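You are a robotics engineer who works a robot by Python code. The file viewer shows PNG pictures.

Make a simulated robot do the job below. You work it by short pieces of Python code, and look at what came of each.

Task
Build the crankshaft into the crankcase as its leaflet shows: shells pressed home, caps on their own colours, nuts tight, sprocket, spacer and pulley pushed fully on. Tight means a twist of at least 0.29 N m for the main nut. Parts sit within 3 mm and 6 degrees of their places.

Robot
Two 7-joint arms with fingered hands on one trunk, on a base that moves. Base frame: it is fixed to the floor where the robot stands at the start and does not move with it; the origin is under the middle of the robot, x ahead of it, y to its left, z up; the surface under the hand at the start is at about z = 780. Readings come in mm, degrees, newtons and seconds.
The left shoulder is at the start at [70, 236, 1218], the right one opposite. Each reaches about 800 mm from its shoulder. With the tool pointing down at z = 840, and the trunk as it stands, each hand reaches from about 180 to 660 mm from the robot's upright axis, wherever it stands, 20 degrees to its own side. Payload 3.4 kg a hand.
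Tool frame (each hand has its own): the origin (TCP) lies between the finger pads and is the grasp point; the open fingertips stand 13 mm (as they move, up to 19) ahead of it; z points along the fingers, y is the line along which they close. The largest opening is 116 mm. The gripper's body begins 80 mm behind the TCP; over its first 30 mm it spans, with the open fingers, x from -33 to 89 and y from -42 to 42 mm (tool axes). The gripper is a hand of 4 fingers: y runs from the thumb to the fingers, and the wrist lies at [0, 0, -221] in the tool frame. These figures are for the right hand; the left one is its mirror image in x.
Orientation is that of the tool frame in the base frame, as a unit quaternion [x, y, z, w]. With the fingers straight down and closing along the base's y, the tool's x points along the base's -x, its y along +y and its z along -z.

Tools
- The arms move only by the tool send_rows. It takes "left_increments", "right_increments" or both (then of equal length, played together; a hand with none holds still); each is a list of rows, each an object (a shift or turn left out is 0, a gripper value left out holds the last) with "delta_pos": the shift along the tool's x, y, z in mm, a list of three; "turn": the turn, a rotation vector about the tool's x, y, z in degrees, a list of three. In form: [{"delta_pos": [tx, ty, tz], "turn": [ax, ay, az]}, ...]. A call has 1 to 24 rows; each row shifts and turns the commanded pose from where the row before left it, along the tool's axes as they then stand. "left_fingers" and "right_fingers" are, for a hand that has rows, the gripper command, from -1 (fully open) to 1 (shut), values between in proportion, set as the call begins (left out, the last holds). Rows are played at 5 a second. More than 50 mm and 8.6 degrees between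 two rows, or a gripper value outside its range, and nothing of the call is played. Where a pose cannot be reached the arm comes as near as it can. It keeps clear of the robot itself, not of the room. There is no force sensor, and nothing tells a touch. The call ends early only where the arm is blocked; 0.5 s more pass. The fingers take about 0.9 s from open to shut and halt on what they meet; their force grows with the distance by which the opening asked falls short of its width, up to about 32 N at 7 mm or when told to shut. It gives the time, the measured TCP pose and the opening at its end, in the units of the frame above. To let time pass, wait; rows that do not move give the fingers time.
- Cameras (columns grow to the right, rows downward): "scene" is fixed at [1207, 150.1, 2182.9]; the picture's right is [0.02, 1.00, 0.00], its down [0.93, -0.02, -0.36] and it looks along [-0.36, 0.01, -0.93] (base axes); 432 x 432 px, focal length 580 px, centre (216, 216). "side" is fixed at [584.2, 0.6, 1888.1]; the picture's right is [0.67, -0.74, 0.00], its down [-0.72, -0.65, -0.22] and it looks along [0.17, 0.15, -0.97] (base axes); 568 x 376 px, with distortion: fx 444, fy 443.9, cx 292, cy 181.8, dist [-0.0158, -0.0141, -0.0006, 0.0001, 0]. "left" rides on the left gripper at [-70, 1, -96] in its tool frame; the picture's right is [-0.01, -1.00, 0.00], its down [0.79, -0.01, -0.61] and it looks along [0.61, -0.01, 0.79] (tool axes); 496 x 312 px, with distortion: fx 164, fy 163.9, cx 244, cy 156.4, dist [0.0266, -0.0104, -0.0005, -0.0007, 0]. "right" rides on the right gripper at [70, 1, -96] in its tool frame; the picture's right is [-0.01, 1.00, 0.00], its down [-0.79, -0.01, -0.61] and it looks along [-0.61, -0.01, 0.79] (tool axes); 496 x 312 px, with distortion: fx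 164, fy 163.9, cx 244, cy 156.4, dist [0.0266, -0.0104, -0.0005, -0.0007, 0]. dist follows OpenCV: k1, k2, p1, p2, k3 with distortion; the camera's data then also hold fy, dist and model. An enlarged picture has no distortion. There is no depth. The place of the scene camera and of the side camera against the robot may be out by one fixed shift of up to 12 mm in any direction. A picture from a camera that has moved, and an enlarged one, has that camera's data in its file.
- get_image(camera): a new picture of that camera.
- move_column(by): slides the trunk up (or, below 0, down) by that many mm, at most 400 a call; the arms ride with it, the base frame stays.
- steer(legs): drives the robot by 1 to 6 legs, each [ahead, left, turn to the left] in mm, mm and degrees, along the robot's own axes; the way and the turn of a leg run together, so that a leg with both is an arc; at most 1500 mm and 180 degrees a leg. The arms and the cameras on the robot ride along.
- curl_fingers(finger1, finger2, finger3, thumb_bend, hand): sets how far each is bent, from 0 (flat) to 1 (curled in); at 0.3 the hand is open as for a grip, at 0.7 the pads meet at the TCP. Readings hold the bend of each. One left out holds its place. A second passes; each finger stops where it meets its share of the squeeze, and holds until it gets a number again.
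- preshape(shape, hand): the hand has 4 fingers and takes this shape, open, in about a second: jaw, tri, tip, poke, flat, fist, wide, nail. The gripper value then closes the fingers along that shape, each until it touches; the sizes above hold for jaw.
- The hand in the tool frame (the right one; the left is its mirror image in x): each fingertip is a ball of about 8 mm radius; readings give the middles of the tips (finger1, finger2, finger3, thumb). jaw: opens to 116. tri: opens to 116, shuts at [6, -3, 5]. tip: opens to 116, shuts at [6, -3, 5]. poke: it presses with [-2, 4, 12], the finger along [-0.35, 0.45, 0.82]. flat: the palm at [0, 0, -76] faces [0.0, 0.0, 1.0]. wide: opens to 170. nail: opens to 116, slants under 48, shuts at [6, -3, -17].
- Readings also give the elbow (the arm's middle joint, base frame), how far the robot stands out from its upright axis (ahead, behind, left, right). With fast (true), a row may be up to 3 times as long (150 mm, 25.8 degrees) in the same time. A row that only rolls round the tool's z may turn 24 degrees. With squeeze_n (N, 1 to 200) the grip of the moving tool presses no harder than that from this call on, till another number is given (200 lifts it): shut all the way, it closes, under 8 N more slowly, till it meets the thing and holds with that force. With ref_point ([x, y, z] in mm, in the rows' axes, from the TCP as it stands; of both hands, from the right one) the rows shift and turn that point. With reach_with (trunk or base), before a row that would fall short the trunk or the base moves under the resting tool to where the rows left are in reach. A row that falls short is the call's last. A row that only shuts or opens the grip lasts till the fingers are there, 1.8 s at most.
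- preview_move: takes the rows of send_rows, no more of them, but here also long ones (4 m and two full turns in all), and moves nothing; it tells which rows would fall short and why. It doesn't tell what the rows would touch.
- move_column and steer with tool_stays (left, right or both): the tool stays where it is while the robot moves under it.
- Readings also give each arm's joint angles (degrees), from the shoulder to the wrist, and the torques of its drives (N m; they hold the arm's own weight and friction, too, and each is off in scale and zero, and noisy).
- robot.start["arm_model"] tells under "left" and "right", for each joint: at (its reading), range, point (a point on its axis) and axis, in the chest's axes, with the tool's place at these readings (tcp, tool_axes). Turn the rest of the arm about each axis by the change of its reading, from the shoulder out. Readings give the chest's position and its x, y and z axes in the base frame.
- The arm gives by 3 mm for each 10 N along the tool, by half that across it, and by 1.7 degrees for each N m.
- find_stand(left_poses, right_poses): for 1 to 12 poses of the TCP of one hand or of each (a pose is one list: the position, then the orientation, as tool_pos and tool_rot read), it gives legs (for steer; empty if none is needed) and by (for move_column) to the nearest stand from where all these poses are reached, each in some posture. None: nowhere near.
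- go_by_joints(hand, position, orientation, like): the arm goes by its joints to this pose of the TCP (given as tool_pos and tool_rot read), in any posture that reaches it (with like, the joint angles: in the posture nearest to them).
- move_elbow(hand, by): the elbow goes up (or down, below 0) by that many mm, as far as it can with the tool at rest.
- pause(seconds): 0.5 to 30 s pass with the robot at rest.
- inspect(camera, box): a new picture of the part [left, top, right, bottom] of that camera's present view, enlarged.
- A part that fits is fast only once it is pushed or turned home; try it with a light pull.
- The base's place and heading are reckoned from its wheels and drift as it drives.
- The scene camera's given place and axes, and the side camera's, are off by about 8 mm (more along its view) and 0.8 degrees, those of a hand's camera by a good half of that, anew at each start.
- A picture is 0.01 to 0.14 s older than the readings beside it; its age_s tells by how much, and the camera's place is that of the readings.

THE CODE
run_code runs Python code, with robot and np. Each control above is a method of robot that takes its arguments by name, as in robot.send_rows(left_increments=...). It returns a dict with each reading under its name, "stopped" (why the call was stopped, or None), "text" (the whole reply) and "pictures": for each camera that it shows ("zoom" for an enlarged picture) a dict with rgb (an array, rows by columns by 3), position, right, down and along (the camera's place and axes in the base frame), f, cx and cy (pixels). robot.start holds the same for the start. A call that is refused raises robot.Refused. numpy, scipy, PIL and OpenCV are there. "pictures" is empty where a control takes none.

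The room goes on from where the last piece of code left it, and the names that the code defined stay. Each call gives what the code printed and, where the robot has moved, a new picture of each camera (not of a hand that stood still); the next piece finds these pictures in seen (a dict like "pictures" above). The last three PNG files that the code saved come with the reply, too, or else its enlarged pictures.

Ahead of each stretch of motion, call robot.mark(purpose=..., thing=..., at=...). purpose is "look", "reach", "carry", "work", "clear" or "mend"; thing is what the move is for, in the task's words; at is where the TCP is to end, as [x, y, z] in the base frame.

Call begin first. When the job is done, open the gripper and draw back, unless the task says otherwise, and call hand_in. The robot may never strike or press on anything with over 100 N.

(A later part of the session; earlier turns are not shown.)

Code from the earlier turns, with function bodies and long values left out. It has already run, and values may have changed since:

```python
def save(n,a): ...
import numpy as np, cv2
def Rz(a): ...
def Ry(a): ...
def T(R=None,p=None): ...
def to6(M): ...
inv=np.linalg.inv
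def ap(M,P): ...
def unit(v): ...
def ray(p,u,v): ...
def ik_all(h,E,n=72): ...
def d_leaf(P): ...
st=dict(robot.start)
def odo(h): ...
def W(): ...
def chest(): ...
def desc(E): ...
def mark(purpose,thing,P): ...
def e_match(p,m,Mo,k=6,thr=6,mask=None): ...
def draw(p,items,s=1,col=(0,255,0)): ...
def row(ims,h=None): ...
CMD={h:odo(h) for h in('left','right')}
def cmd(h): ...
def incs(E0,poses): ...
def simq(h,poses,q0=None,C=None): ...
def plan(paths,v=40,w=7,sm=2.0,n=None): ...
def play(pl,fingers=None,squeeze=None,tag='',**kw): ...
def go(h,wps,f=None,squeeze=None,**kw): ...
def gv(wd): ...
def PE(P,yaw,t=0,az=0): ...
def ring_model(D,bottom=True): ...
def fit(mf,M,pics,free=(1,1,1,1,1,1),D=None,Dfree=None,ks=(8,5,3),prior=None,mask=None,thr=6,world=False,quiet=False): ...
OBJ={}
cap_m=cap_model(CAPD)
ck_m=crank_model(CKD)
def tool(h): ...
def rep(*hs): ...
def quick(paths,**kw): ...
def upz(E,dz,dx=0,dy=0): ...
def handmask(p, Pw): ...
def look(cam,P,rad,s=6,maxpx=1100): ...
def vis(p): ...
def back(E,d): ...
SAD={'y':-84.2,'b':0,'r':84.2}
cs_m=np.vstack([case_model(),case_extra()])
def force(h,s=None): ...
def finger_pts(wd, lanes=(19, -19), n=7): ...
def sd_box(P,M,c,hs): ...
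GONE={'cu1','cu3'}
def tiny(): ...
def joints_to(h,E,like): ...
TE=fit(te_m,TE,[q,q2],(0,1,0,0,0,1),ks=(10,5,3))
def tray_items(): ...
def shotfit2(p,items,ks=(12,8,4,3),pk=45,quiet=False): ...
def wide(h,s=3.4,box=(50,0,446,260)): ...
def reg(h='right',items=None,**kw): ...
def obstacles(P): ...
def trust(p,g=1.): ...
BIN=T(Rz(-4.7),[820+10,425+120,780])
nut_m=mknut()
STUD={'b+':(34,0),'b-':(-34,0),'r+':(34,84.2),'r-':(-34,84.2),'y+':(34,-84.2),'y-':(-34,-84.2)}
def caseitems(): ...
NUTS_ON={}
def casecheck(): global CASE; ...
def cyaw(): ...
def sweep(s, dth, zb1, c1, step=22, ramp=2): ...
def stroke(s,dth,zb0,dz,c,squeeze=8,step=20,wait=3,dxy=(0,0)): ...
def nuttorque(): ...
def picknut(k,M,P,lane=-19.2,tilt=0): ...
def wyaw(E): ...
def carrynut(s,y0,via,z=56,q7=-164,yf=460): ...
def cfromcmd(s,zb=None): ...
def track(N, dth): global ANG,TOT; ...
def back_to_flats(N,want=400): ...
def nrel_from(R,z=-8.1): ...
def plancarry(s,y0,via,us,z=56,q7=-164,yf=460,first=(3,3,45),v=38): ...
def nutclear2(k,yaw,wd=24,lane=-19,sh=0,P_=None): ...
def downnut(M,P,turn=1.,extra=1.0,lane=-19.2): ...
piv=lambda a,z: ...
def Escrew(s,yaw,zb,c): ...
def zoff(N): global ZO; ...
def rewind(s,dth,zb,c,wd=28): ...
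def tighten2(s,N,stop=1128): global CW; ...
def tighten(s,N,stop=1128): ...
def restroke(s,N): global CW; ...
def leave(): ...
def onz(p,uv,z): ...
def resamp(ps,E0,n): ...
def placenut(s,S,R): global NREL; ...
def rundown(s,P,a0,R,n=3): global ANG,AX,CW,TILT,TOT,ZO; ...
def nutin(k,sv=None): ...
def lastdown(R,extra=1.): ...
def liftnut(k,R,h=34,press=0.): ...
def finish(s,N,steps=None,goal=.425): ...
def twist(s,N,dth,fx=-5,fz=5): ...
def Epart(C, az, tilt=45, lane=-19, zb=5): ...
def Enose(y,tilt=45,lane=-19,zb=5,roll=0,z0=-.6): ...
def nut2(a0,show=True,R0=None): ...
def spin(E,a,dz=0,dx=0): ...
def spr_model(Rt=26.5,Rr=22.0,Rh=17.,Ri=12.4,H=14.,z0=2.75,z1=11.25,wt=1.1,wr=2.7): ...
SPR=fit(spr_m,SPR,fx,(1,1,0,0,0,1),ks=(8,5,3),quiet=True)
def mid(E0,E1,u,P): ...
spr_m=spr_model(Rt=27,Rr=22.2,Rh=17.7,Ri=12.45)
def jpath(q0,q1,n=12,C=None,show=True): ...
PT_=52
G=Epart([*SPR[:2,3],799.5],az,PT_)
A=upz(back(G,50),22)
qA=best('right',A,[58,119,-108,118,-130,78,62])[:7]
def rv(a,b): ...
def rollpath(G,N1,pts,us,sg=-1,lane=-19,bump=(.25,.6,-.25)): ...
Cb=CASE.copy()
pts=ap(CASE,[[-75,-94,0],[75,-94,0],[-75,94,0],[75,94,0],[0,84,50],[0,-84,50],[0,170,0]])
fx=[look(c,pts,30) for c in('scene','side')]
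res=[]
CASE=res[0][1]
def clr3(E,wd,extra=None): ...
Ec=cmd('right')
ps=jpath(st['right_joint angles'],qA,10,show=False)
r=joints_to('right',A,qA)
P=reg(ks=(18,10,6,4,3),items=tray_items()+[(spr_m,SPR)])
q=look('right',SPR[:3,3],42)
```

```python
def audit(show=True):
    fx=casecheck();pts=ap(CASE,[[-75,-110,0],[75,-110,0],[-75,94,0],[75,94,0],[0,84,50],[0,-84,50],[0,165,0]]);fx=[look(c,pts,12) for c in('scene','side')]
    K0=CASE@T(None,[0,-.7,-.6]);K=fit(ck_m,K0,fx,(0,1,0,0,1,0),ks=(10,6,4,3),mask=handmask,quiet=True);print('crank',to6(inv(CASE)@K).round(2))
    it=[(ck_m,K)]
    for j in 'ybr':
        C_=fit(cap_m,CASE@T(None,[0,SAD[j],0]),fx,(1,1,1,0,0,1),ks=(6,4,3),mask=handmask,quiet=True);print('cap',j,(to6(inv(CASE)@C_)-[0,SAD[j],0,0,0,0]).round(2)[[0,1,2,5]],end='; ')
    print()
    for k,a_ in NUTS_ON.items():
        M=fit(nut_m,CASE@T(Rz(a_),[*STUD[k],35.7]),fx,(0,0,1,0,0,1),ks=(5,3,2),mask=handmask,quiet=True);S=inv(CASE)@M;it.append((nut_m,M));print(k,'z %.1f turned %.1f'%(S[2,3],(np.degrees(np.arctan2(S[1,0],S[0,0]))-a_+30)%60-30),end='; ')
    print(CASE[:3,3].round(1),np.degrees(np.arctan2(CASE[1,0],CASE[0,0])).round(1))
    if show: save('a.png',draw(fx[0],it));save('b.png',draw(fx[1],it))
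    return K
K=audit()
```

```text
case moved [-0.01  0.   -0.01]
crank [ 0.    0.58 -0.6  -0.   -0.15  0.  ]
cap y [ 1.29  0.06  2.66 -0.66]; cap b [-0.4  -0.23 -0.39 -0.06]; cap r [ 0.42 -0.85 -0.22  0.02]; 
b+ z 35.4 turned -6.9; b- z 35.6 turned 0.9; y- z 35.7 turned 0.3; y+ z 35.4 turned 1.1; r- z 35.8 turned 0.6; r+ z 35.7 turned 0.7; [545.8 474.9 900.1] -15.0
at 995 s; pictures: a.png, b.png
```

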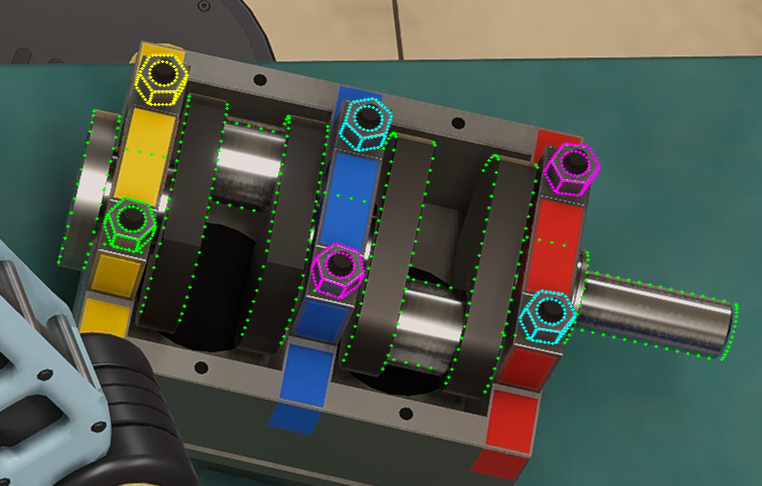

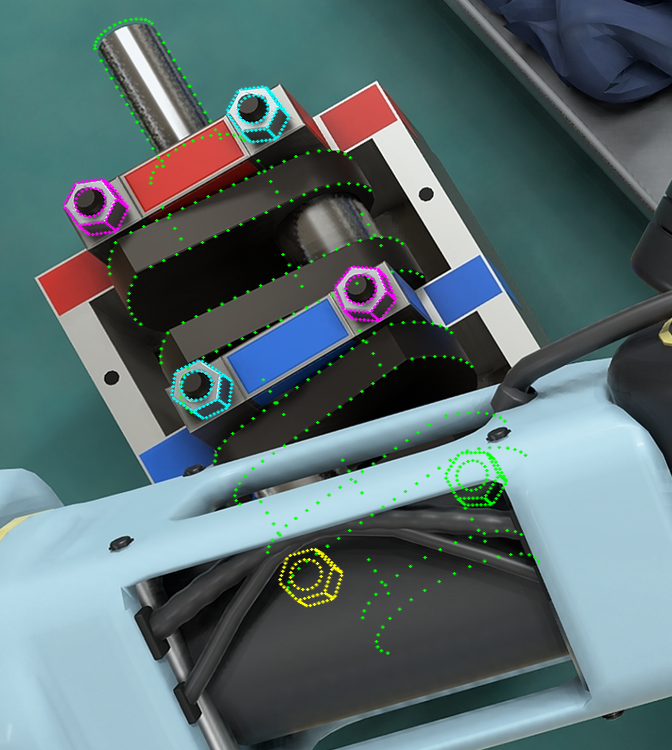

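```python
def relfit(model,M,rad,P,free=(1,1,0,0,0,1),prior=(3,3,1,1,1,5),ks=(14,8,5,3),sv='a.png'):
    q=look('right',M[:3,3],rad);q['shot']=P['shot'];M=fit(model,M,[q],free,ks=ks,prior=list(prior),quiet=True,mask=handmask)
    if sv: save(sv,draw(q,[(model,M)],2))
    return M,len(e_match(q,model,M,1.5,6,handmask)[0])
trust(P,.8);M,n=relfit(spr_m,SPR,40,P,sv=None);SPR=M;az=np.degrees(np.arctan2(SPR[1,0],SPR[0,0]))-70;G=Epart([*SPR[:2,3],799.5],az,PT_);print(n,az,desc(G))
pl=quick({'right':[(upz(back(G,14),18),14,5),(upz(G,9),6,5)]},sm=1.2);play(pl,{'right':gv(64)},200);rep('right')
P=reg(ks=(18,10,6,4,3),items=tray_items()+[(spr_m,SPR)]);M,n=relfit(spr_m,SPR,48,P);print(n,(inv(vis(P))@M)[:3,3],'world',M[:3,3]-ap(vis(P),[-19,0,5]),st['right_fingertips'])
```

```text
129 -65.69773399822078 [773.88 158.35 817.55] yaw 204.3 tilt 52.0 az -66
right 8 rows; min leaf 133 max err 0.0 end [  47  105 -113  106 -133   72   73] [ 639.  209. 1241.] margin [113  36  34  29  31  34  99]
right [774.46 161.6  826.13] yaw 204.5 tilt 52.1 az -66 w 63.5 q [  46  105 -112  106 -133   72   73] elbow [ 638.  210. 1242.] leaf 135 lag [-2.02 -1.86 -1.89  0.02  0.1  -0.17] t 996.8 cz 1218.2
shot [ 0.62  2.29  2.1  -0.18  0.   -0.13] 188 0.29 pegs ['h0', 'g0', 'h1', 'g1', 'h2', 'g2', 'h3', 'g4'] [-0.5  1.9  0.   1.5 -0.1  0.5  0.4  1.1 -0.6  2.6  0.3  2.5 -0.   0.6  0.9  0.1]
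[773.21 158.8  825.34] yaw 204.5 tilt 52.1 az -66 | read [774.46 161.6  826.13] yaw 204.5 tilt 52.1 az -66 | cmd [773.88 158.35 826.55] yaw 204.3 tilt 52.0 az -66
135 [-26.68  -0.53  11.85] world [  0.71  -0.43 -10.27] [[18.7, 40.1, 5.2], [-19.2, 39.1, 5.5], [-18.9, -38.7, 5.4], [19.0, -40.2, 4.0]]
at 997 s; pictures: scene, right, side, a.png
```

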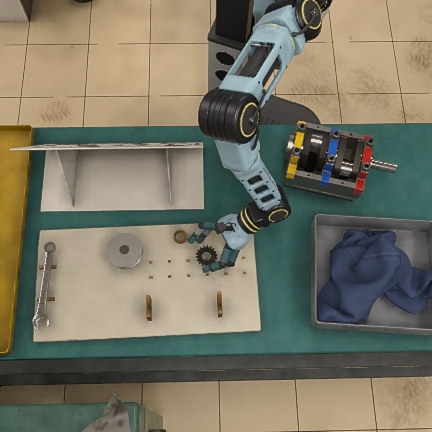

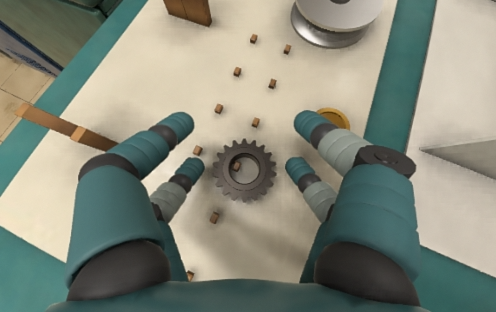

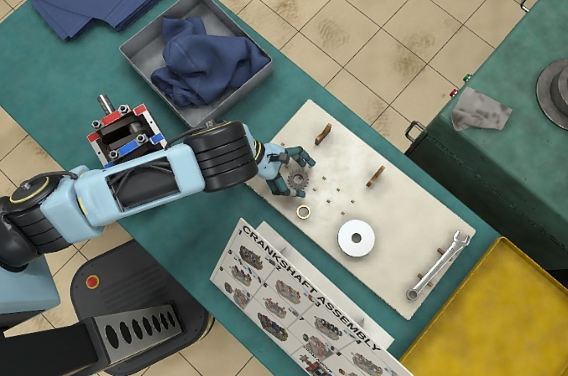

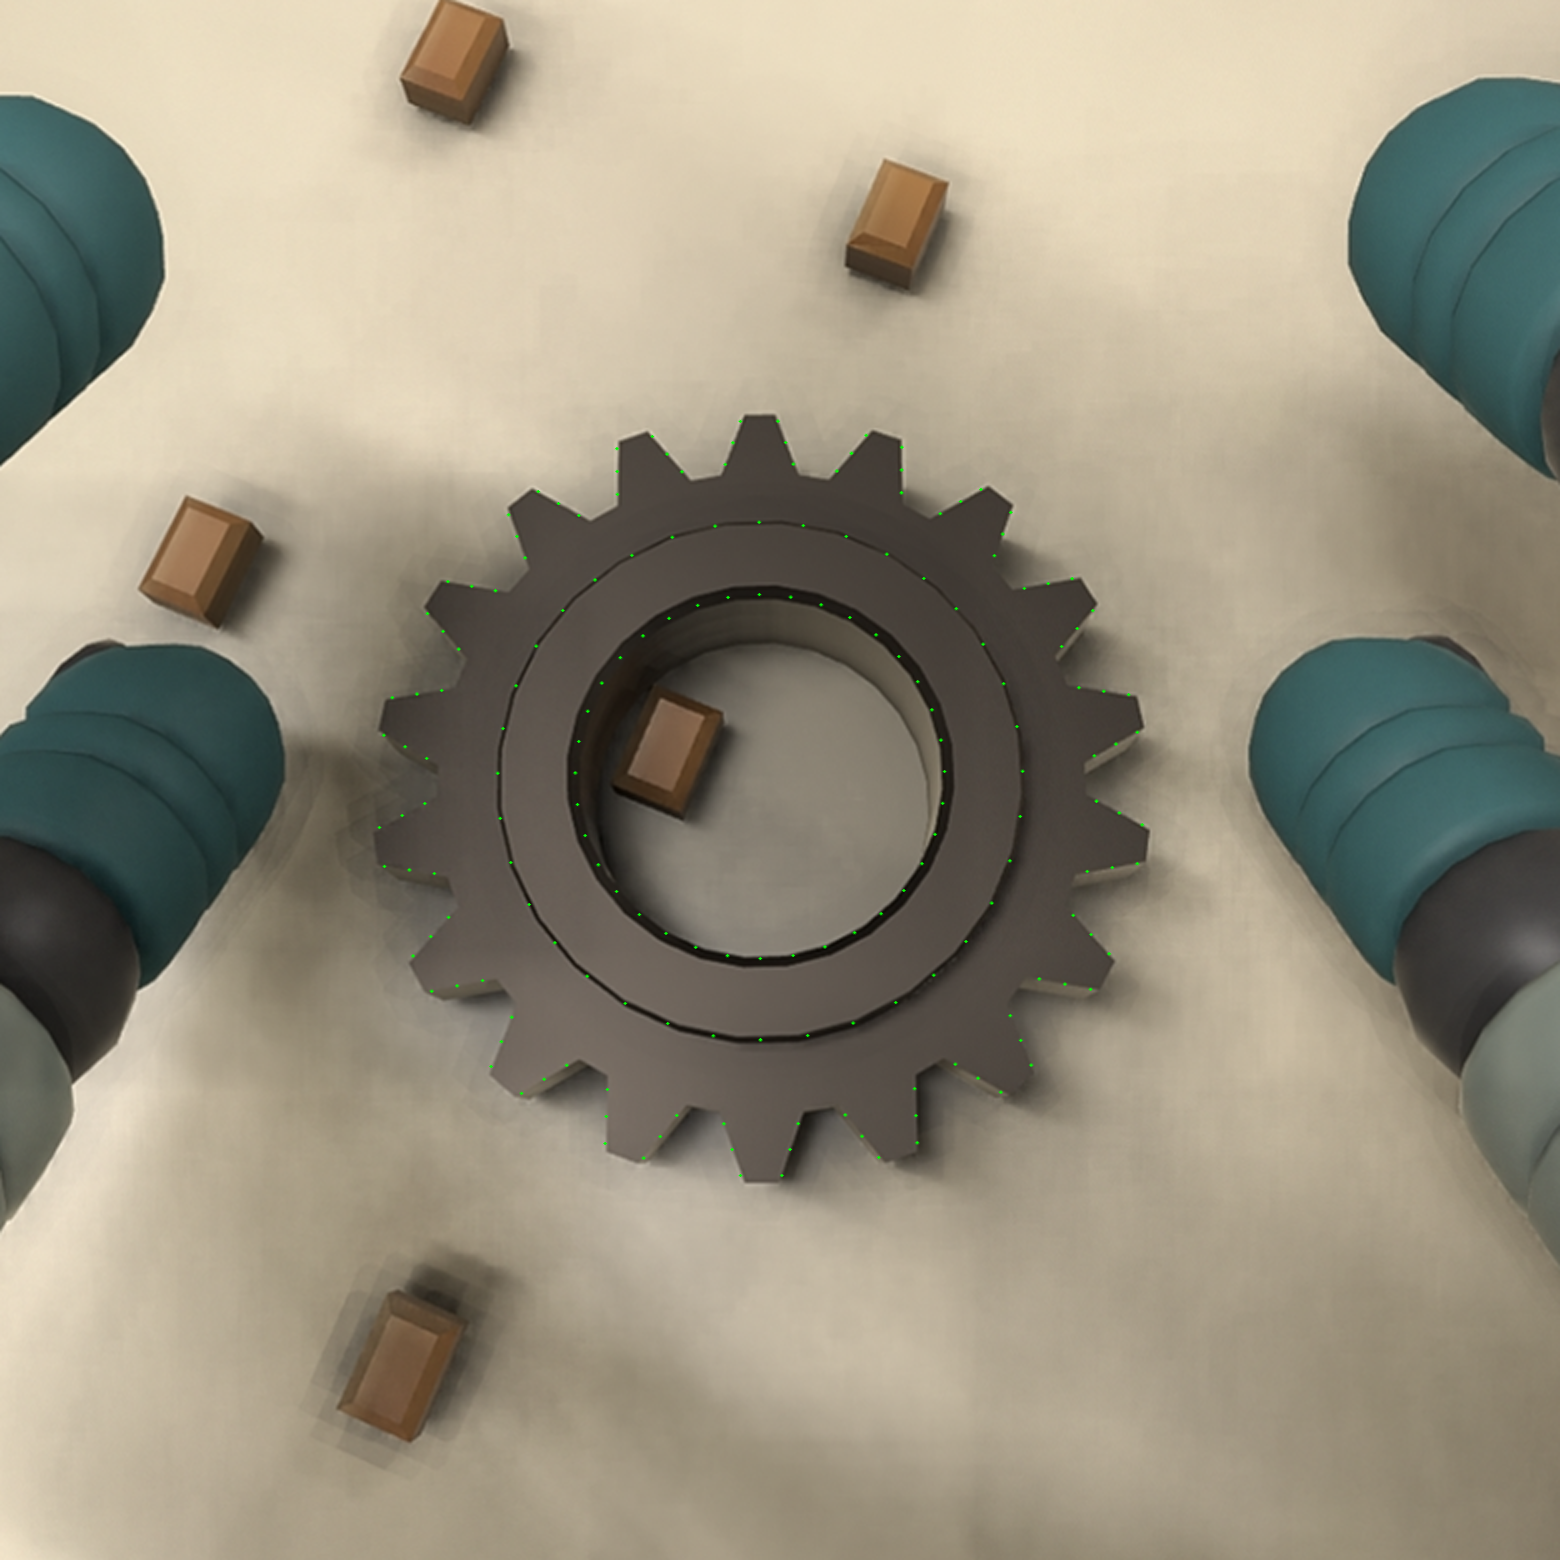

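```python
d=M[:3,3]-ap(vis(P),[-19,0,5]);f0=force('right');E=upz(cmd('right'),d[2]+1.7,.8*d[0],.8*d[1])
go('right',[(upz(E,3),3.5),(E,2)],sm=.5);print((force('right')-f0).round(1));P=reg(ks=(10,6,4,3),items=tray_items()+[(spr_m,SPR)]);M,n=relfit(spr_m,SPR,48,P,sv=None);print('world',M[:3,3]-ap(vis(P),[-19,0,5]))
mark('carry','sprocket',Enose(107,PT_)[:3,3])
play({'right':[cmd('right')]*5},{'right':gv(40)},200);print(st['right_fingertips'],st['right_grip_width'],force('right').round(1))
P=wide('right');M,n=relfit(spr_m,T(None,ap(vis(P),[-19,0,5])*[1,1,0]+[0,0,797])@T(SPR[:3,:3]),48,P,free=(1,1,1,1,1,1),prior=(3,3,2,3,3,5));R=inv(vis(P))@M;print(n,R[:3,3].round(1),R[:3,2].round(3))
```

```text
[ 0.   0.6  0.1  0.2 -0.  -0.1]
shot [-0.1   2.24  2.09 -0.21 -0.03 -0.13] 169 0.35 pegs ['h0', 'g0', 'h1', 'g1', 'h2', 'g2', 'h3', 'g3', 'g4'] [-0.6  1.2  0.1  1.1  0.   0.1  0.3  0.9 -0.7  2.3  0.7  2.3 -0.2  0.4  1.4  2.5  1.1 -0.9]
[774.27 157.8  816.18] yaw 204.5 tilt 52.0 az -66 | read [775.66 160.17 817.54] yaw 204.4 tilt 52.0 az -66 | cmd [774.45 158.   817.98] yaw 204.3 tilt 52.0 az -66
world [-0.38  0.54 -1.13]
[[18.6, 27.9, 5.7], [-19.0, 30.3, 5.4], [-18.3, -30.7, 4.7], [19.0, -28.1, 4.8]] 40.8 [-1.4 -0.2  2.   0.   0.5  0.1]
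145 [-21.2  -0.2   6.4] [ 0.78  0.   -0.62]
at 1001 s; pictures: scene, right, side, a.png
```

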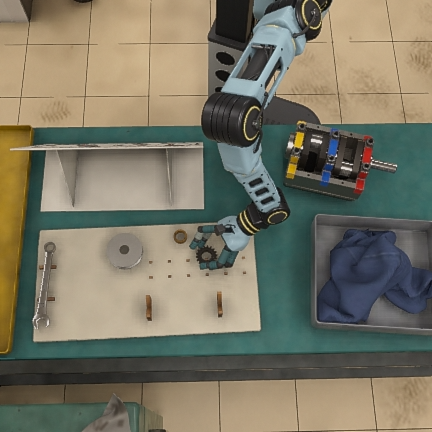

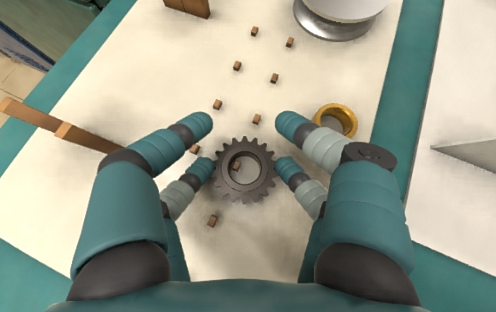

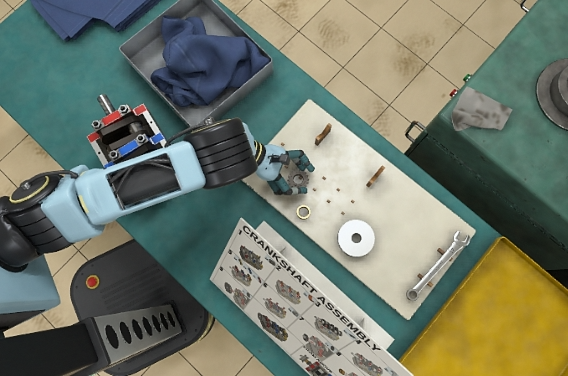

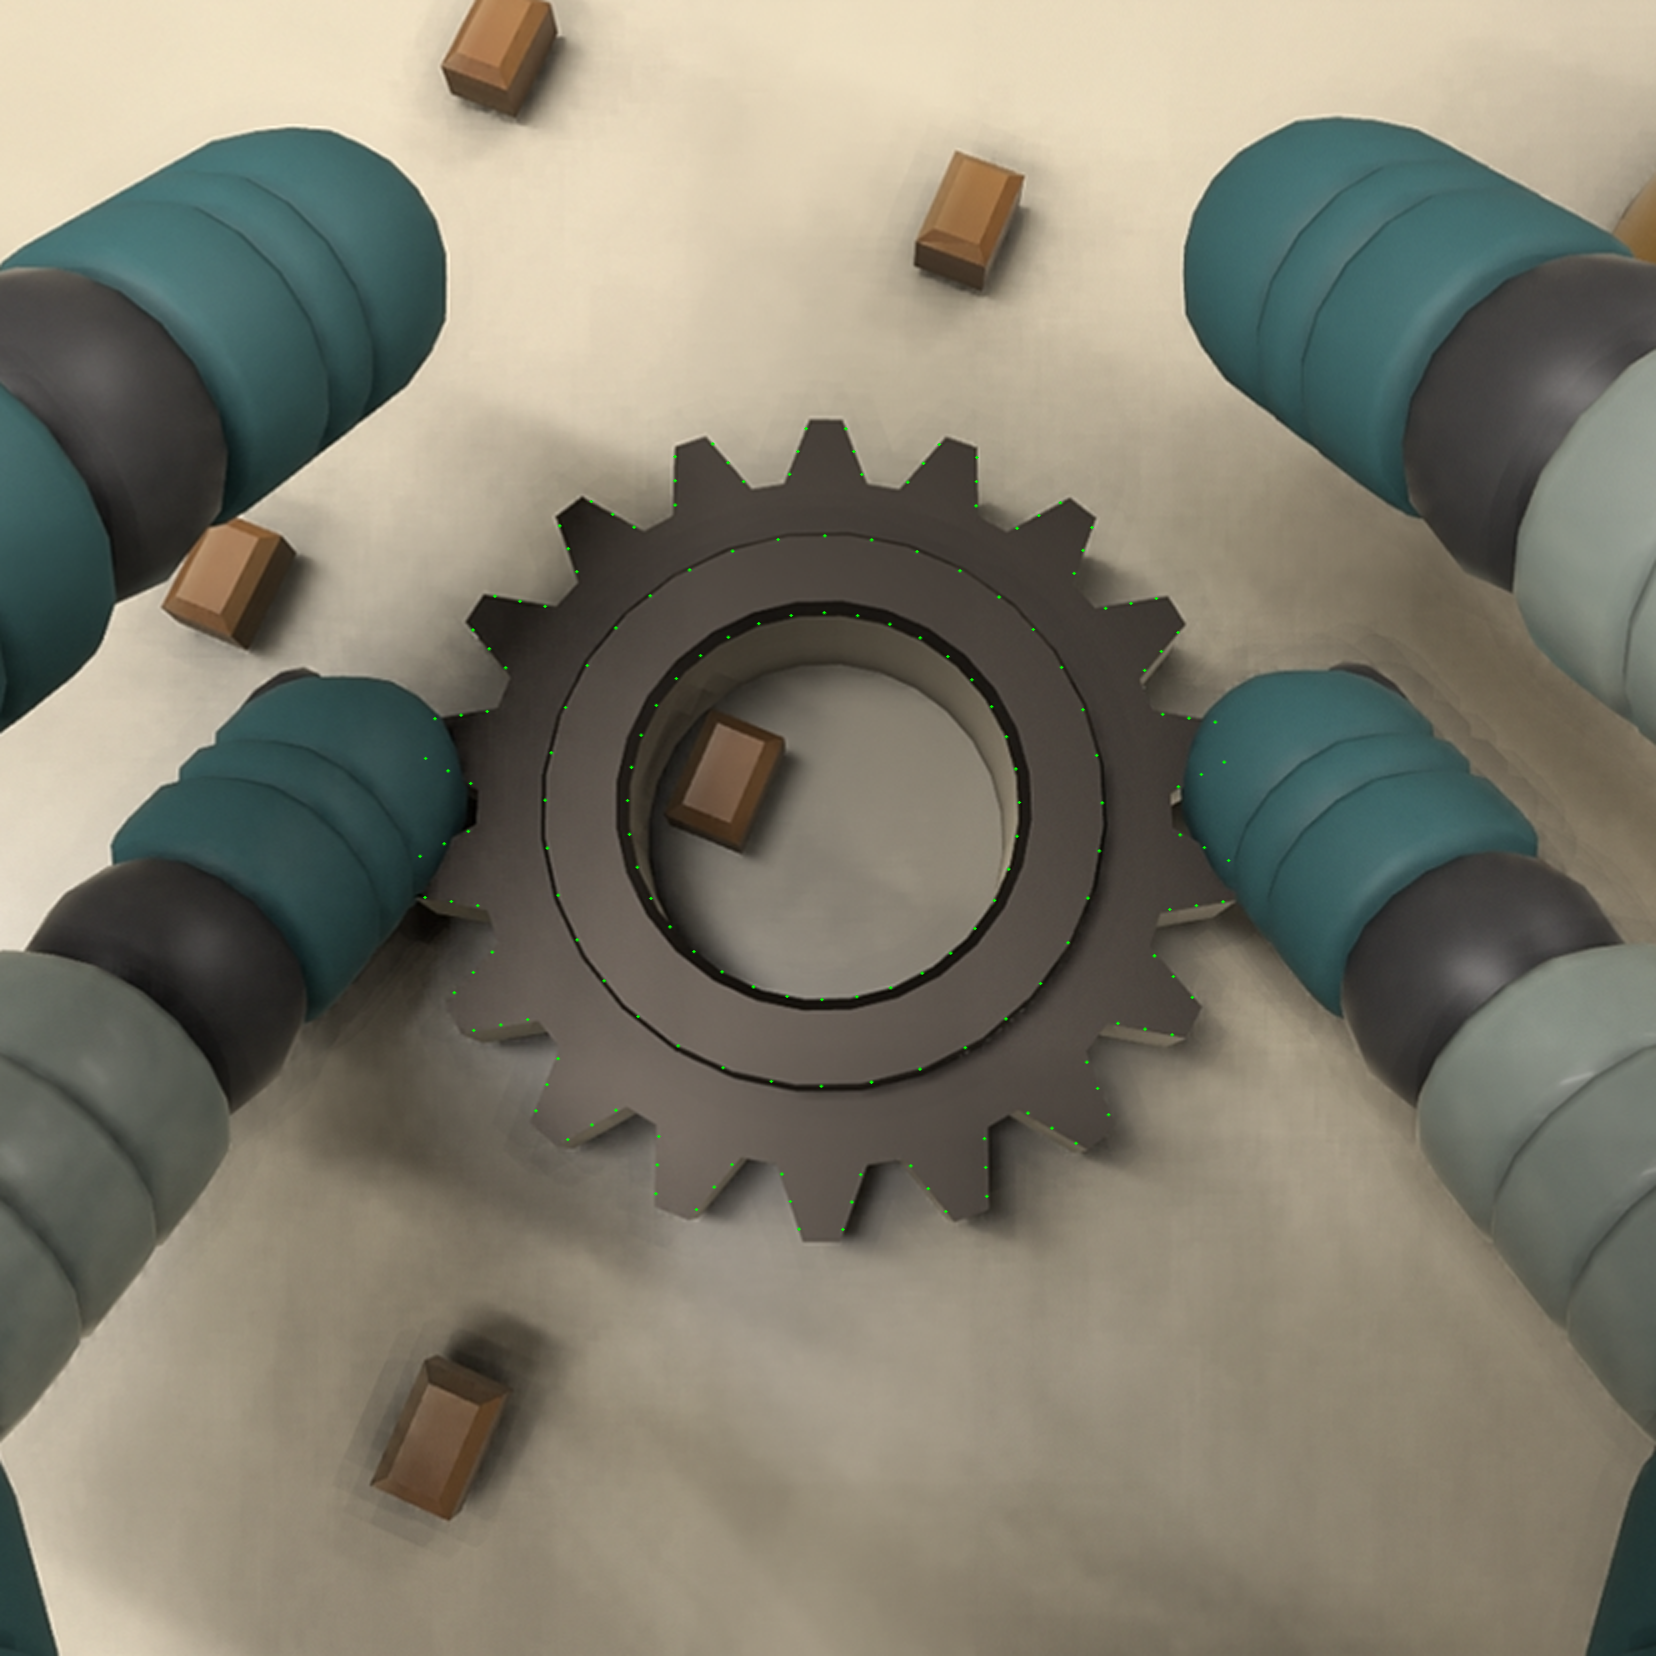

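```python
Ec=cmd('right');play({'right':[Ec,Ec]+[upz(Ec,z) for z in(2,6,12,19,26,30)]},{'right':gv(36)});print(st['right_fingertips'],force('right').round(1));GONE.add('spr')
def inhand(model,R,rad,sv='a.png',prior=(3,2,3,3,10,6),ks=(20,12,6,3)):
    q=look('right',ap(tool('right')@R,[0,0,0]),rad);M=fit(model,vis(q)@R,[q],(1,1,1,1,1,1),ks=ks,prior=list(prior),quiet=True,mask=handmask);R=inv(vis(q))@M
    print('in tool',R[:3,3].round(1),'axis',R[:3,2].round(3),'pitch %.1f'%np.degrees(np.arctan2(R[0,2],-R[2,2])),'n',len(e_match(q,model,M,1.5,6,handmask)[0]))
    if sv: save(sv,row([draw(q,[(model,M)],3)],800))
    return R
R=inhand(spr_m,R,40);RS=R.copy()
```

```text
[[19.6, 24.4, 5.1], [-19.0, 30.3, 5.4], [-18.3, -30.7, 4.7], [19.2, -25.7, 5.3]] [ 2.4  1.  -1.4  0.2  0.  -0. ]
in tool [-21.4  -0.2   7. ] axis [ 0.77  0.   -0.64] pitch 50.0 n 161
at 1003 s; pictures: scene, right, side, a.png
```

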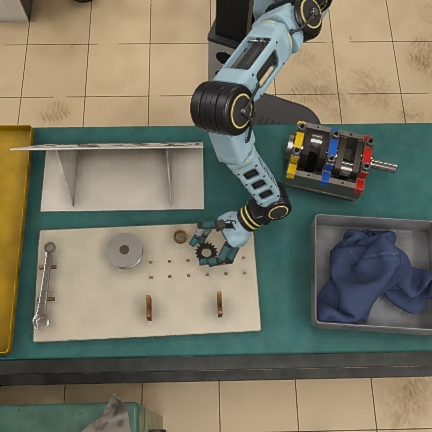

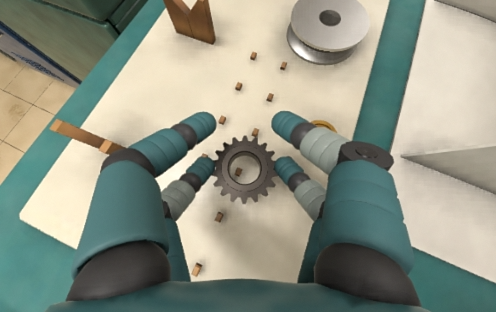

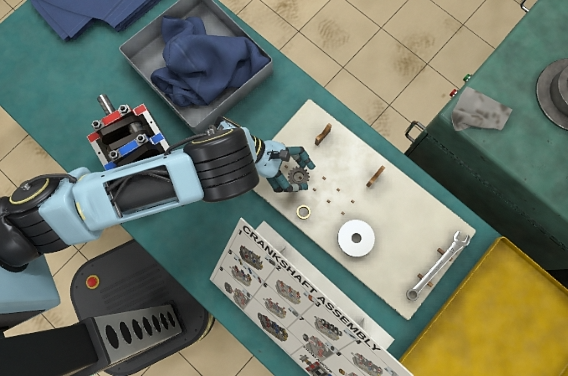

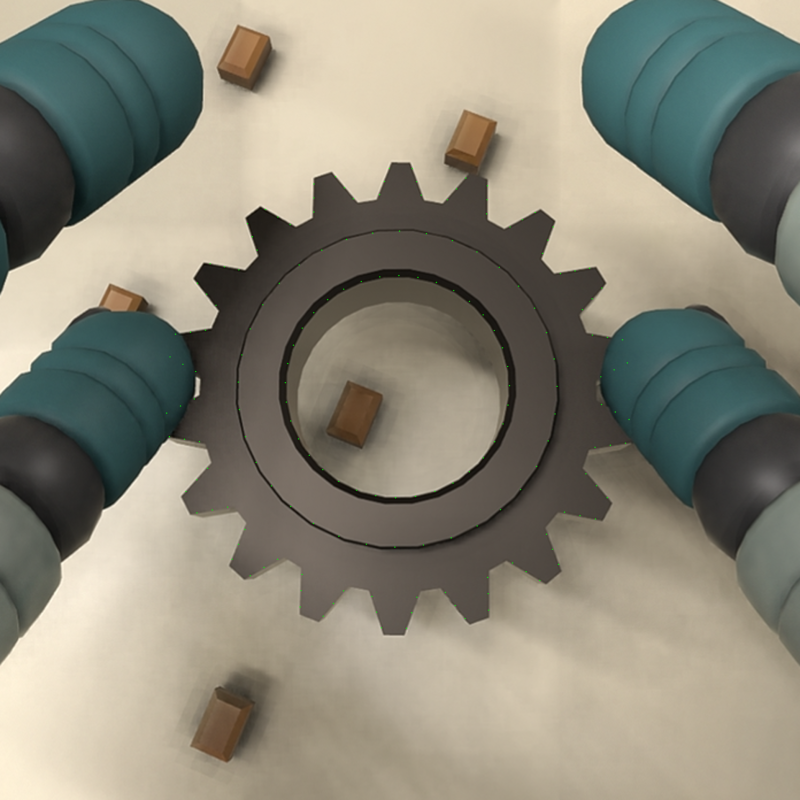

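```python
ZN=-.6
def Eon(R,y,dx=0,dz=0,roll=0):
    # tool pose that puts the held part's centre on the nose axis at case y, its axis along the nose, the pinch level
    a=R[:3,2];xx=unit(np.array([0,1.,0])-a*a[1]);Rt=np.c_[xx,a,np.cross(xx,a)]
    return CASE@T(Ry(roll),[dx,y,ZN+dz])@T(Rt.T)@T(None,-R[:3,3])
def plannose(R,y,pts,us,wd,bump=(0,0,0),rad=27,v=38,w=13):
    G=cmd('right');N1=Eon(R,y);mids=rollpath(G,N1,pts,us,bump=bump)
    pl=plan({'right':[(e,v,w) for e in mids]+[(Eon(R,y+14,8,6),22,8),(N1,9,8)]},sm=1.8);ps=pl['right'];sq=simq('right',ps)
    print(len(ps),'err',round(max(x[2] for x in sq),1),'leaf',round(min(x[3] for x in sq)),'q6',[int(x[0][5]) for x in sq][::2],'q1',[int(x[0][0]) for x in sq][::3],np.round(sq[-1][0]),np.round(sq[-1][1]))
    c=[clr3(e,wd,('spr','spa','pul') if False else ()) for e in ps];print([list(x.items())[0] for x in c][::2])
    ring=np.array([[rad*np.cos(a),rad*np.sin(a),z] for a in np.linspace(0,6.28,16) for z in(-10,10)]);dm=[]
    for e in ps:
        Pp=ap(e@R,ring);Pc=ap(inv(CASE),Pp);dm.append(int(min(sd_box(Pp,CASE,[0,0,-35],[75,110,86]).min(),sd_box(Pp,BIN,[0,0,35],[135,120,35]).min(),sd_box(Pp,CASE,[0,130,0],[12,31,12]).min())))
    print('part',dm[::2]);return pl,max(x[2] for x in sq)<1.5
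print(desc(Eon(R,188)),desc(Enose(188,50)))
pl,ok=plannose(R,188,[[765,215,885],[755,340,935],[730,500,950],[680,630,940]],[.06,.32,.62,.88],36)
pl,ok=plannose(R,188,[[765,215,885],[755,340,935],[730,500,950],[680,630,940]],[.06,.32,.62,.88],36,bump=(.05,.15,-.1))
```

```text
[599.92 676.69 891.08] yaw 345.1 tilt 40.0 az -105 [598.96 673.72 891.1 ] yaw 345.0 tilt 40.0 az -105
23 err 0.0 leaf 140 q6 [75, 85, 96, 107, 114, 114, 114, 114, 114, 113, 111, 111] q1 [48, 51, 55, 81, 83, 80, 77, 75] [ 75.  32. -95.  51. -82. 111. -76.] [ 600.  526. 1154.]
[('tray', 37.5), ('tray', 77.8), ('tray', 100.3), ('bin', 77.3), ('bin', 65.1), ('bin', 65.3), ('case', 55.3), ('bin', 53.7), ('nose', 37.4), ('nose', 30.9), ('nose', 30.1), ('nose', 24.8)]
part [226, 186, 132, 88, 63, 68, 34, 50, 33, 26, 25, 19]
23 err 0.0 leaf 140 q6 [75, 84, 92, 100, 107, 112, 114, 114, 114, 114, 114, 114] q1 [48, 51, 55, 60, 70, 76, 74, 71] [ 72.  32. -87.  51. -89. 114. -76.] [ 599.  523. 1143.]
[('tray', 37.5), ('tray', 78.2), ('tray', 101.9), ('bin', 81.5), ('bin', 67.5), ('bin', 70.9), ('case', 56.6), ('bin', 56.8), ('nose', 37.6), ('nose', 31.0), ('nose', 30.1), ('nose', 24.8)]
part [226, 186, 130, 87, 63, 68, 34, 48, 33, 27, 25, 19]
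at 1003 s; pictures: none, as the robot has not moved
```

```python
pl,ok=plannose(R,188,[[765,215,885],[755,340,935],[730,500,950],[680,630,940]],[.06,.32,.62,.88],36,bump=(.03,.08,-.05));assert ok
t=robot.preview_move(right_increments=incs(cmd('right'),pl['right']))['text'].split('\n')[0];print(t);assert 'every row is in reach' in t
r=play(pl,fast=True);rep('right');casecheck();R=inhand(spr_m,R,40)
P=wide('right');shotfit2(P,caseitems(),pk=0);print(desc(vis(P)),desc(tool('right')));save('b.png',draw(P,caseitems()))
```

```text
23 err 0.0 leaf 140 q6 [75, 85, 94, 104, 111, 114, 114, 114, 114, 114, 113, 112] q1 [48, 51, 55, 60, 77, 78, 75, 73] [ 73.  32. -91.  51. -86. 113. -76.] [ 600.  524. 1148.]
[('tray', 37.5), ('tray', 78.0), ('tray', 101.1), ('bin', 79.7), ('bin', 66.2), ('bin', 68.2), ('case', 55.9), ('bin', 55.3), ('nose', 37.5), ('nose', 31.0), ('nose', 30.1), ('nose', 24.8)]
part [226, 186, 131, 88, 63, 68, 34, 49, 33, 27, 25, 19]
every row is in reach
right [598.3  677.22 890.87] yaw 345.2 tilt 39.8 az -104 w 35.4 q [  78   33 -100   53  -79  109  -75] elbow [ 605.  525. 1163.] leaf 319 lag [ 0.21 -1.7   0.1  -0.46  0.24  0.1 ] t 1008.8 cz 1219.8
case moved [ 0.02 -0.03  0.02]
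in tool [-3.7  3.8 -8.8] axis [ 0.66 -0.45 -0.6 ] pitch 47.5 n 14
shot [-4.8   0.1  -5.05  0.1   2.71 -0.  ] 319 0.47 pegs [] []
[598.23 676.76 897.82] yaw 345.2 tilt 37.1 az -104 [598.3  677.22 890.87] yaw 345.2 tilt 39.8 az -104
at 1009 s; pictures: scene, right, side, a.png, b.png
```

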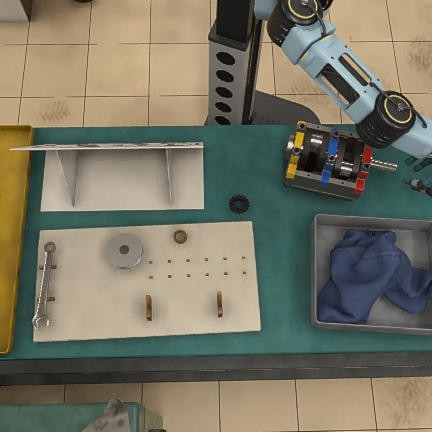

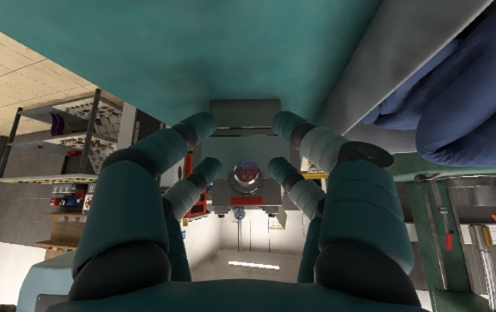

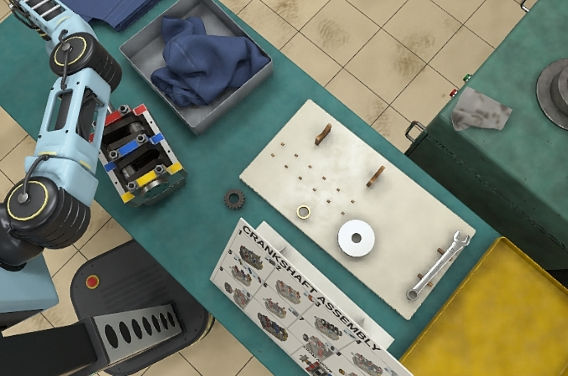

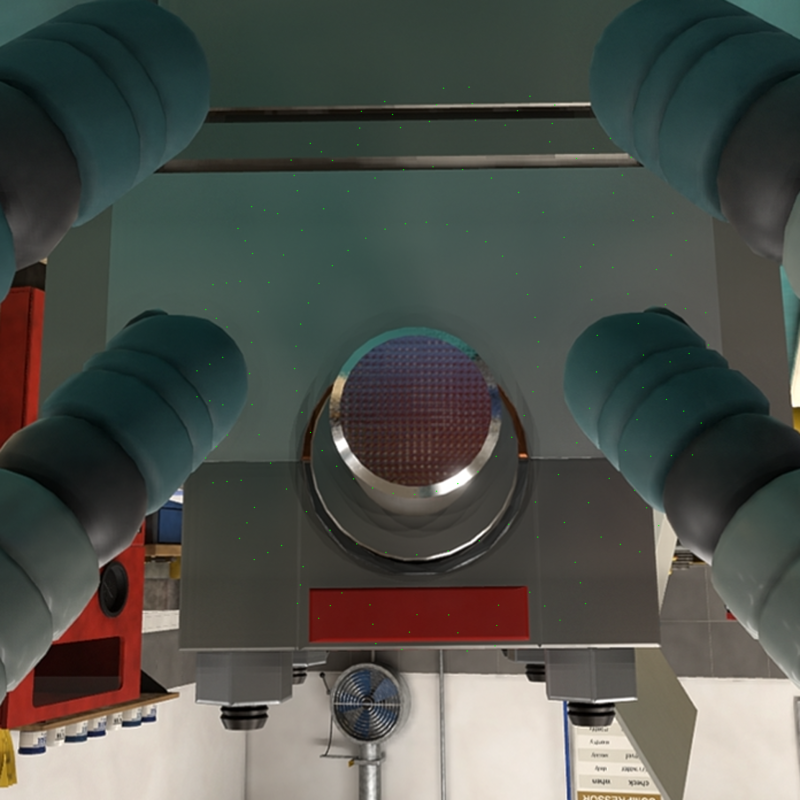

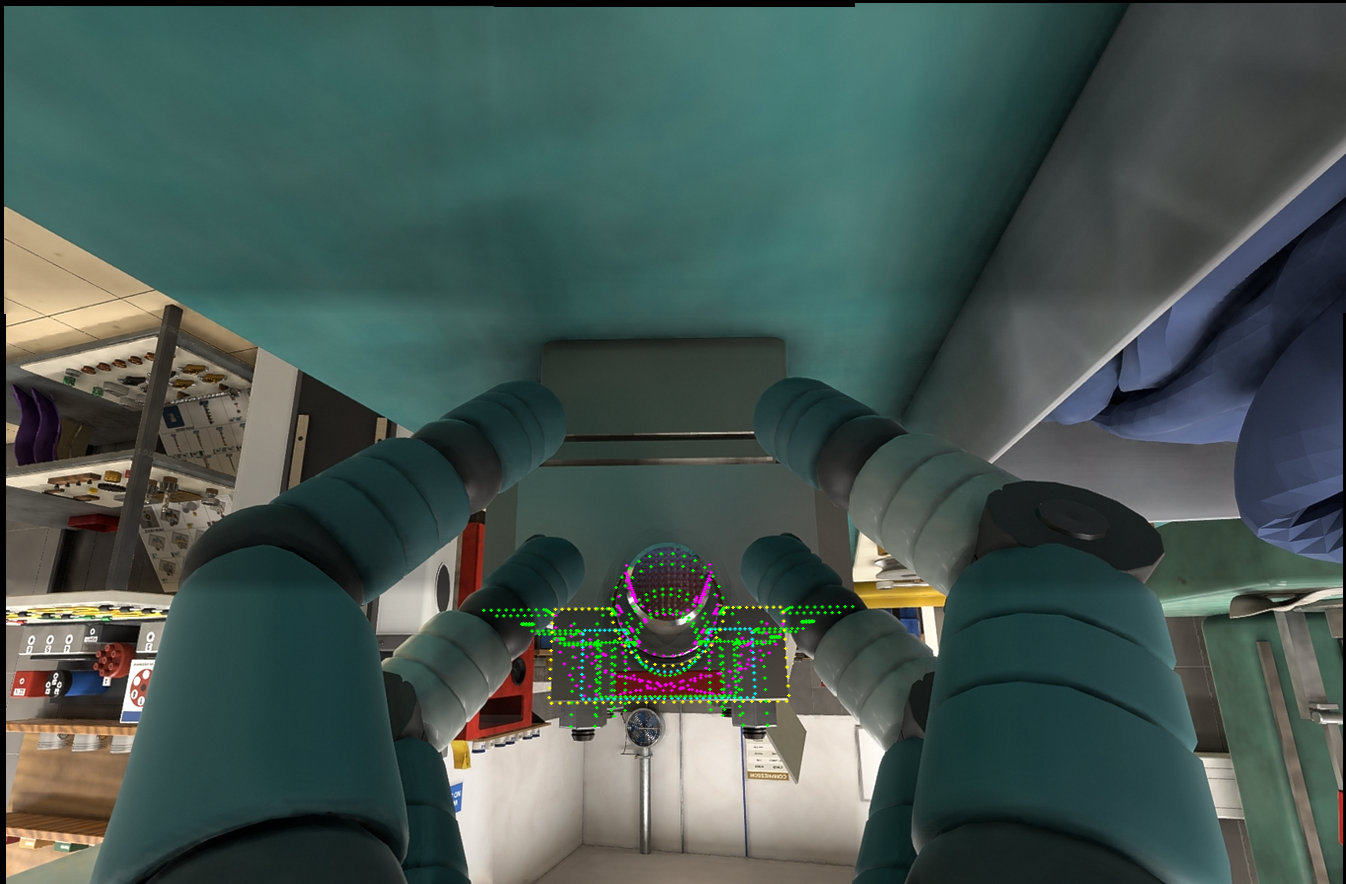

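```python
o,d=ray(look('scene',np.array([630,255,790.]),5),0,0)
p_=robot.get_image(camera='scene')['pictures']['scene']
fx=[look(c,np.array([632,255,787.]),48) for c in('scene','side')]
res=[]
for dx in(-10,0,10):
  for dy in(-10,0,10):
    for a in(0,10):
        M=fit(spr_m,T(Rz(a),[632+dx,255+dy,786.5]),fx,(1,1,0,0,0,1),ks=(30,16,8,5,3),quiet=True);res.append((sum(len(e_match(f,spr_m,M,2,5,None)[0]) for f in fx),M))
res.sort(key=lambda x:-x[0]);print([(n,m[:3,3].round(1)) for n,m in res[:3]]);SPR=fit(spr_m,res[0][1],fx,(1,1,1,0,0,1),ks=(5,3),quiet=True);print(SPR[:3,3],np.degrees(np.arctan2(SPR[1,0],SPR[0,0])))
save('a.png',row([draw(f,[(spr_m,SPR)],2) for f in fx],700))
spa_m=ring_model([16.8,12.5,14]);fx=[look(c,OBJ['spa'][:3,3]+[0,0,7],26) for c in('scene','side')];M=fit(spa_m,OBJ['spa'],fx,(1,1,0,0,0,0),ks=(8,5,3),quiet=True);print('spacer',M[:3,3]-OBJ['spa'][:3,3])
```

```text
[(313, array([628.5, 252.6, 786.5])), (311, array([628.5, 252.6, 786.5])), (311, array([628.5, 252.6, 786.5]))]
[628.47 252.61 786.3 ] -11.234457536156299
spacer [-0.74  2.32  0.  ]
at 1009 s; pictures: a.png
```

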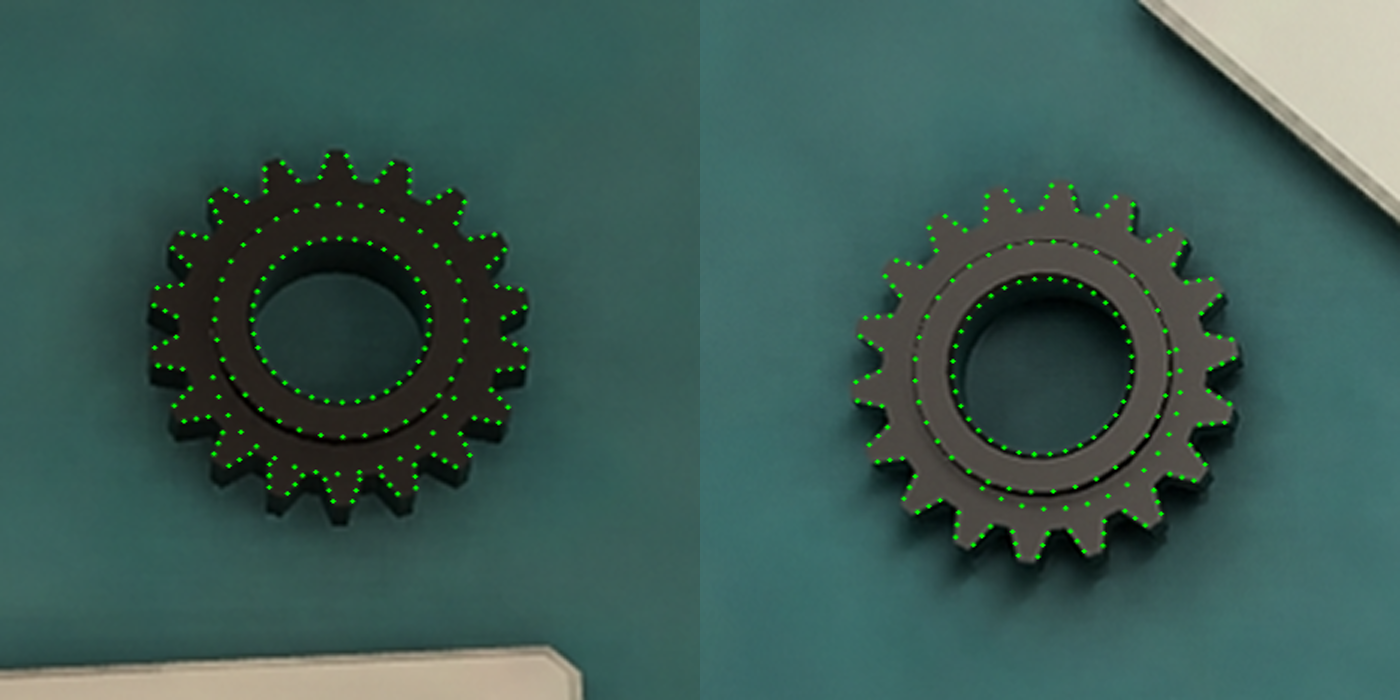

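```python
def Eax(y,roll=0,dx=0,dz=0,zp=7.5):
    # the hand points along the nose, camera on top; the part's centre (zp ahead of the TCP) at case y
    return CASE@T(None,[dx,y,ZN+dz])@T(np.c_[[0,0,1],[-1,0,0],[0,-1,0]].astype(float)@Rz(roll))@T(None,[0,0,-zp])
print(np.linalg.det(Eax(188)[:3,:3]),desc(Eax(188)))
C0_=chest()
for dy in(240,290,340):
  for cz in(1220,1280,1330):
    C2=T(None,[0,dy,cz-C0_[2,3]])@C0_;out=[]
    for y in(186,107):
        sl=ik_all('right',inv(C2)@Eax(y),120);sl=sl[(np.abs(sl[:,5])<116)&(sl[:,5]>0)]
        out.append((len(sl),tuple(np.round(sl[sl[:,5].argmin(),:7]).astype(int).tolist())) if len(sl) else None)
    ds=[round(float(np.linalg.norm(np.r_[p_,1010]-ap(C2,[66.6,-236,0])))) for p_ in([628,253],[719,98])]
    print(dy,cz,out,ds)
```

```text
1.0000000000000018 [596.27 663.78 899.49] yaw 165.0 tilt 90.0 az -105
240 1220 [(16, (81, -7, 146, 74, 5, 99, 58)), (11, (81, -10, 145, 91, 8, 84, 56))] [457, 622]
240 1280 [(19, (68, -2, 146, 56, 9, 103, 61)), (25, (70, -7, 145, 76, 12, 87, 58))] [488, 645]
240 1330 [(7, (52, 5, 145, 28, 13, 114, 65)), (34, (60, -2, 147, 59, 12, 92, 62))] [517, 667]
290 1220 [(14, (82, -6, 146, 83, 4, 89, 57)), (14, (81, -6, 146, 97, 5, 75, 57))] [495, 662]
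290 1280 [(28, (69, -3, 146, 67, 8, 93, 59)), (27, (69, -4, 147, 82, 9, 79, 58))] [524, 684]
290 1330 [(28, (57, 1, 145, 48, 11, 100, 62)), (41, (59, -1, 147, 67, 12, 84, 60))] [551, 705]
340 1220 [(16, (81, -5, 145, 91, 4, 81, 56)), (16, (78, -3, 146, 102, 4, 66, 55))] [535, 704]
340 1280 [(34, (69, -2, 145, 76, 8, 85, 58)), (32, (67, -2, 146, 87, 9, 71, 57))] [562, 724]
340 1330 [(36, (58, 1, 145, 59, 11, 90, 60)), (45, (57, 0, 146, 72, 12, 76, 59))] [587, 744]
at 1009 s; pictures: none, as the robot has not moved
```

```python
for dy,cz in((280,1220),(320,1220),(320,1270)):
    C2=T(None,[0,dy,cz-C0_[2,3]])@C0_;print('---',dy,cz)
    for y in(186,107):
        sl=ik_all('right',inv(C2)@Eax(y),72);sl=sl[(sl[:,5]>0)&(sl[:,2]<0)];print(y,[(tuple(np.round(r_[:7]).astype(int).tolist()),np.round(ap(C2,r_[7:])).astype(int).tolist()) for r_ in sl[::2]])
    G=PE([*SPR[:2,3],779.4+9.3-5],180);sl=ik_all('right',inv(C2)@G,36);sl=sl[(sl[:,5]>0)&(sl[:,9]>-120)];print('pick',[(tuple(np.round(r_[:7]).astype(int).tolist()),np.round(ap(C2,r_[7:])).astype(int).tolist()) for r_ in sl])
```

```text
--- 280 1220
186 [((82, 49, -147, 82, -56, 114, 103), [653, 733, 1169])]
107 [((79, 64, -143, 96, -67, 111, 110), [671, 665, 1171])]
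pick [((-24, 85, -120, 76, 85, 54, -99), [642, 501, 1181]), ((156, 95, 60, 76, 85, 54, -99), [642, 501, 1181]), ((86, 96, 137, 76, 77, 48, -98), [635, 485, 1202])]
--- 320 1220
186 [((82, 57, -146, 88, -62, 113, 105), [665, 739, 1171])]
107 [((75, 71, -141, 100, -73, 111, 111), [673, 667, 1171])]
pick [((-64, 12, 78, 63, -110, 73, -31), [395, 423, 1102]), ((-20, 74, -138, 63, 95, 65, -94), [622, 527, 1137]), ((-38, 77, -113, 63, 87, 60, -95), [622, 517, 1157]), ((-62, 77, -80, 63, 77, 55, -94), [618, 505, 1175]), ((169, 111, 25, 63, 104, 70, -94), [619, 536, 1117]), ((160, 106, 42, 63, 95, 65, -94), [622, 527, 1137]), ((142, 103, 67, 63, 87, 60, -95), [622, 517, 1157]), ((118, 103, 100, 63, 77, 55, -94), [618, 505, 1175]), ((96, 105, 129, 63, 68, 50, -92), [610, 493, 1192])]
--- 320 1270
186 [((71, 48, -144, 75, -60, 109, 99), [646, 764, 1183]), ((64, 53, -131, 75, -67, 114, 102), [650, 740, 1172])]
107 [((68, 59, -144, 88, -68, 102, 105), [662, 714, 1191]), ((58, 64, -128, 88, -75, 108, 107), [662, 685, 1180]), ((42, 68, -106, 88, -82, 115, 109), [658, 657, 1168])]
pick [((-66, 18, 62, 52, -97, 61, -34), [424, 422, 1155]), ((-21, 64, -139, 52, 100, 62, -89), [598, 519, 1151]), ((-29, 67, -123, 52, 91, 58, -90), [600, 510, 1166]), ((-41, 69, -103, 52, 82, 54, -89), [599, 501, 1180]), ((-54, 69, -83, 52, 72, 50, -88), [595, 490, 1193]), ((-66, 68, -63, 52, 61, 46, -86), [589, 479, 1205]), ((159, 116, 41, 52, 100, 62, -89), [598, 519, 1151]), ((151, 113, 57, 52, 91, 58, -90), [600, 510, 1166]), ((139, 111, 77, 52, 82, 54, -89), [599, 501, 1180]), ((126, 111, 97, 52, 72, 50, -88), [595, 490, 1193]), ((114, 112, 117, 52, 61, 46, -86), [589, 479, 1205]), ((105, 115, 135, 52, 50, 43, -83), [580, 468, 1215])]
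at 1009 s; pictures: none, as the robot has not moved
```

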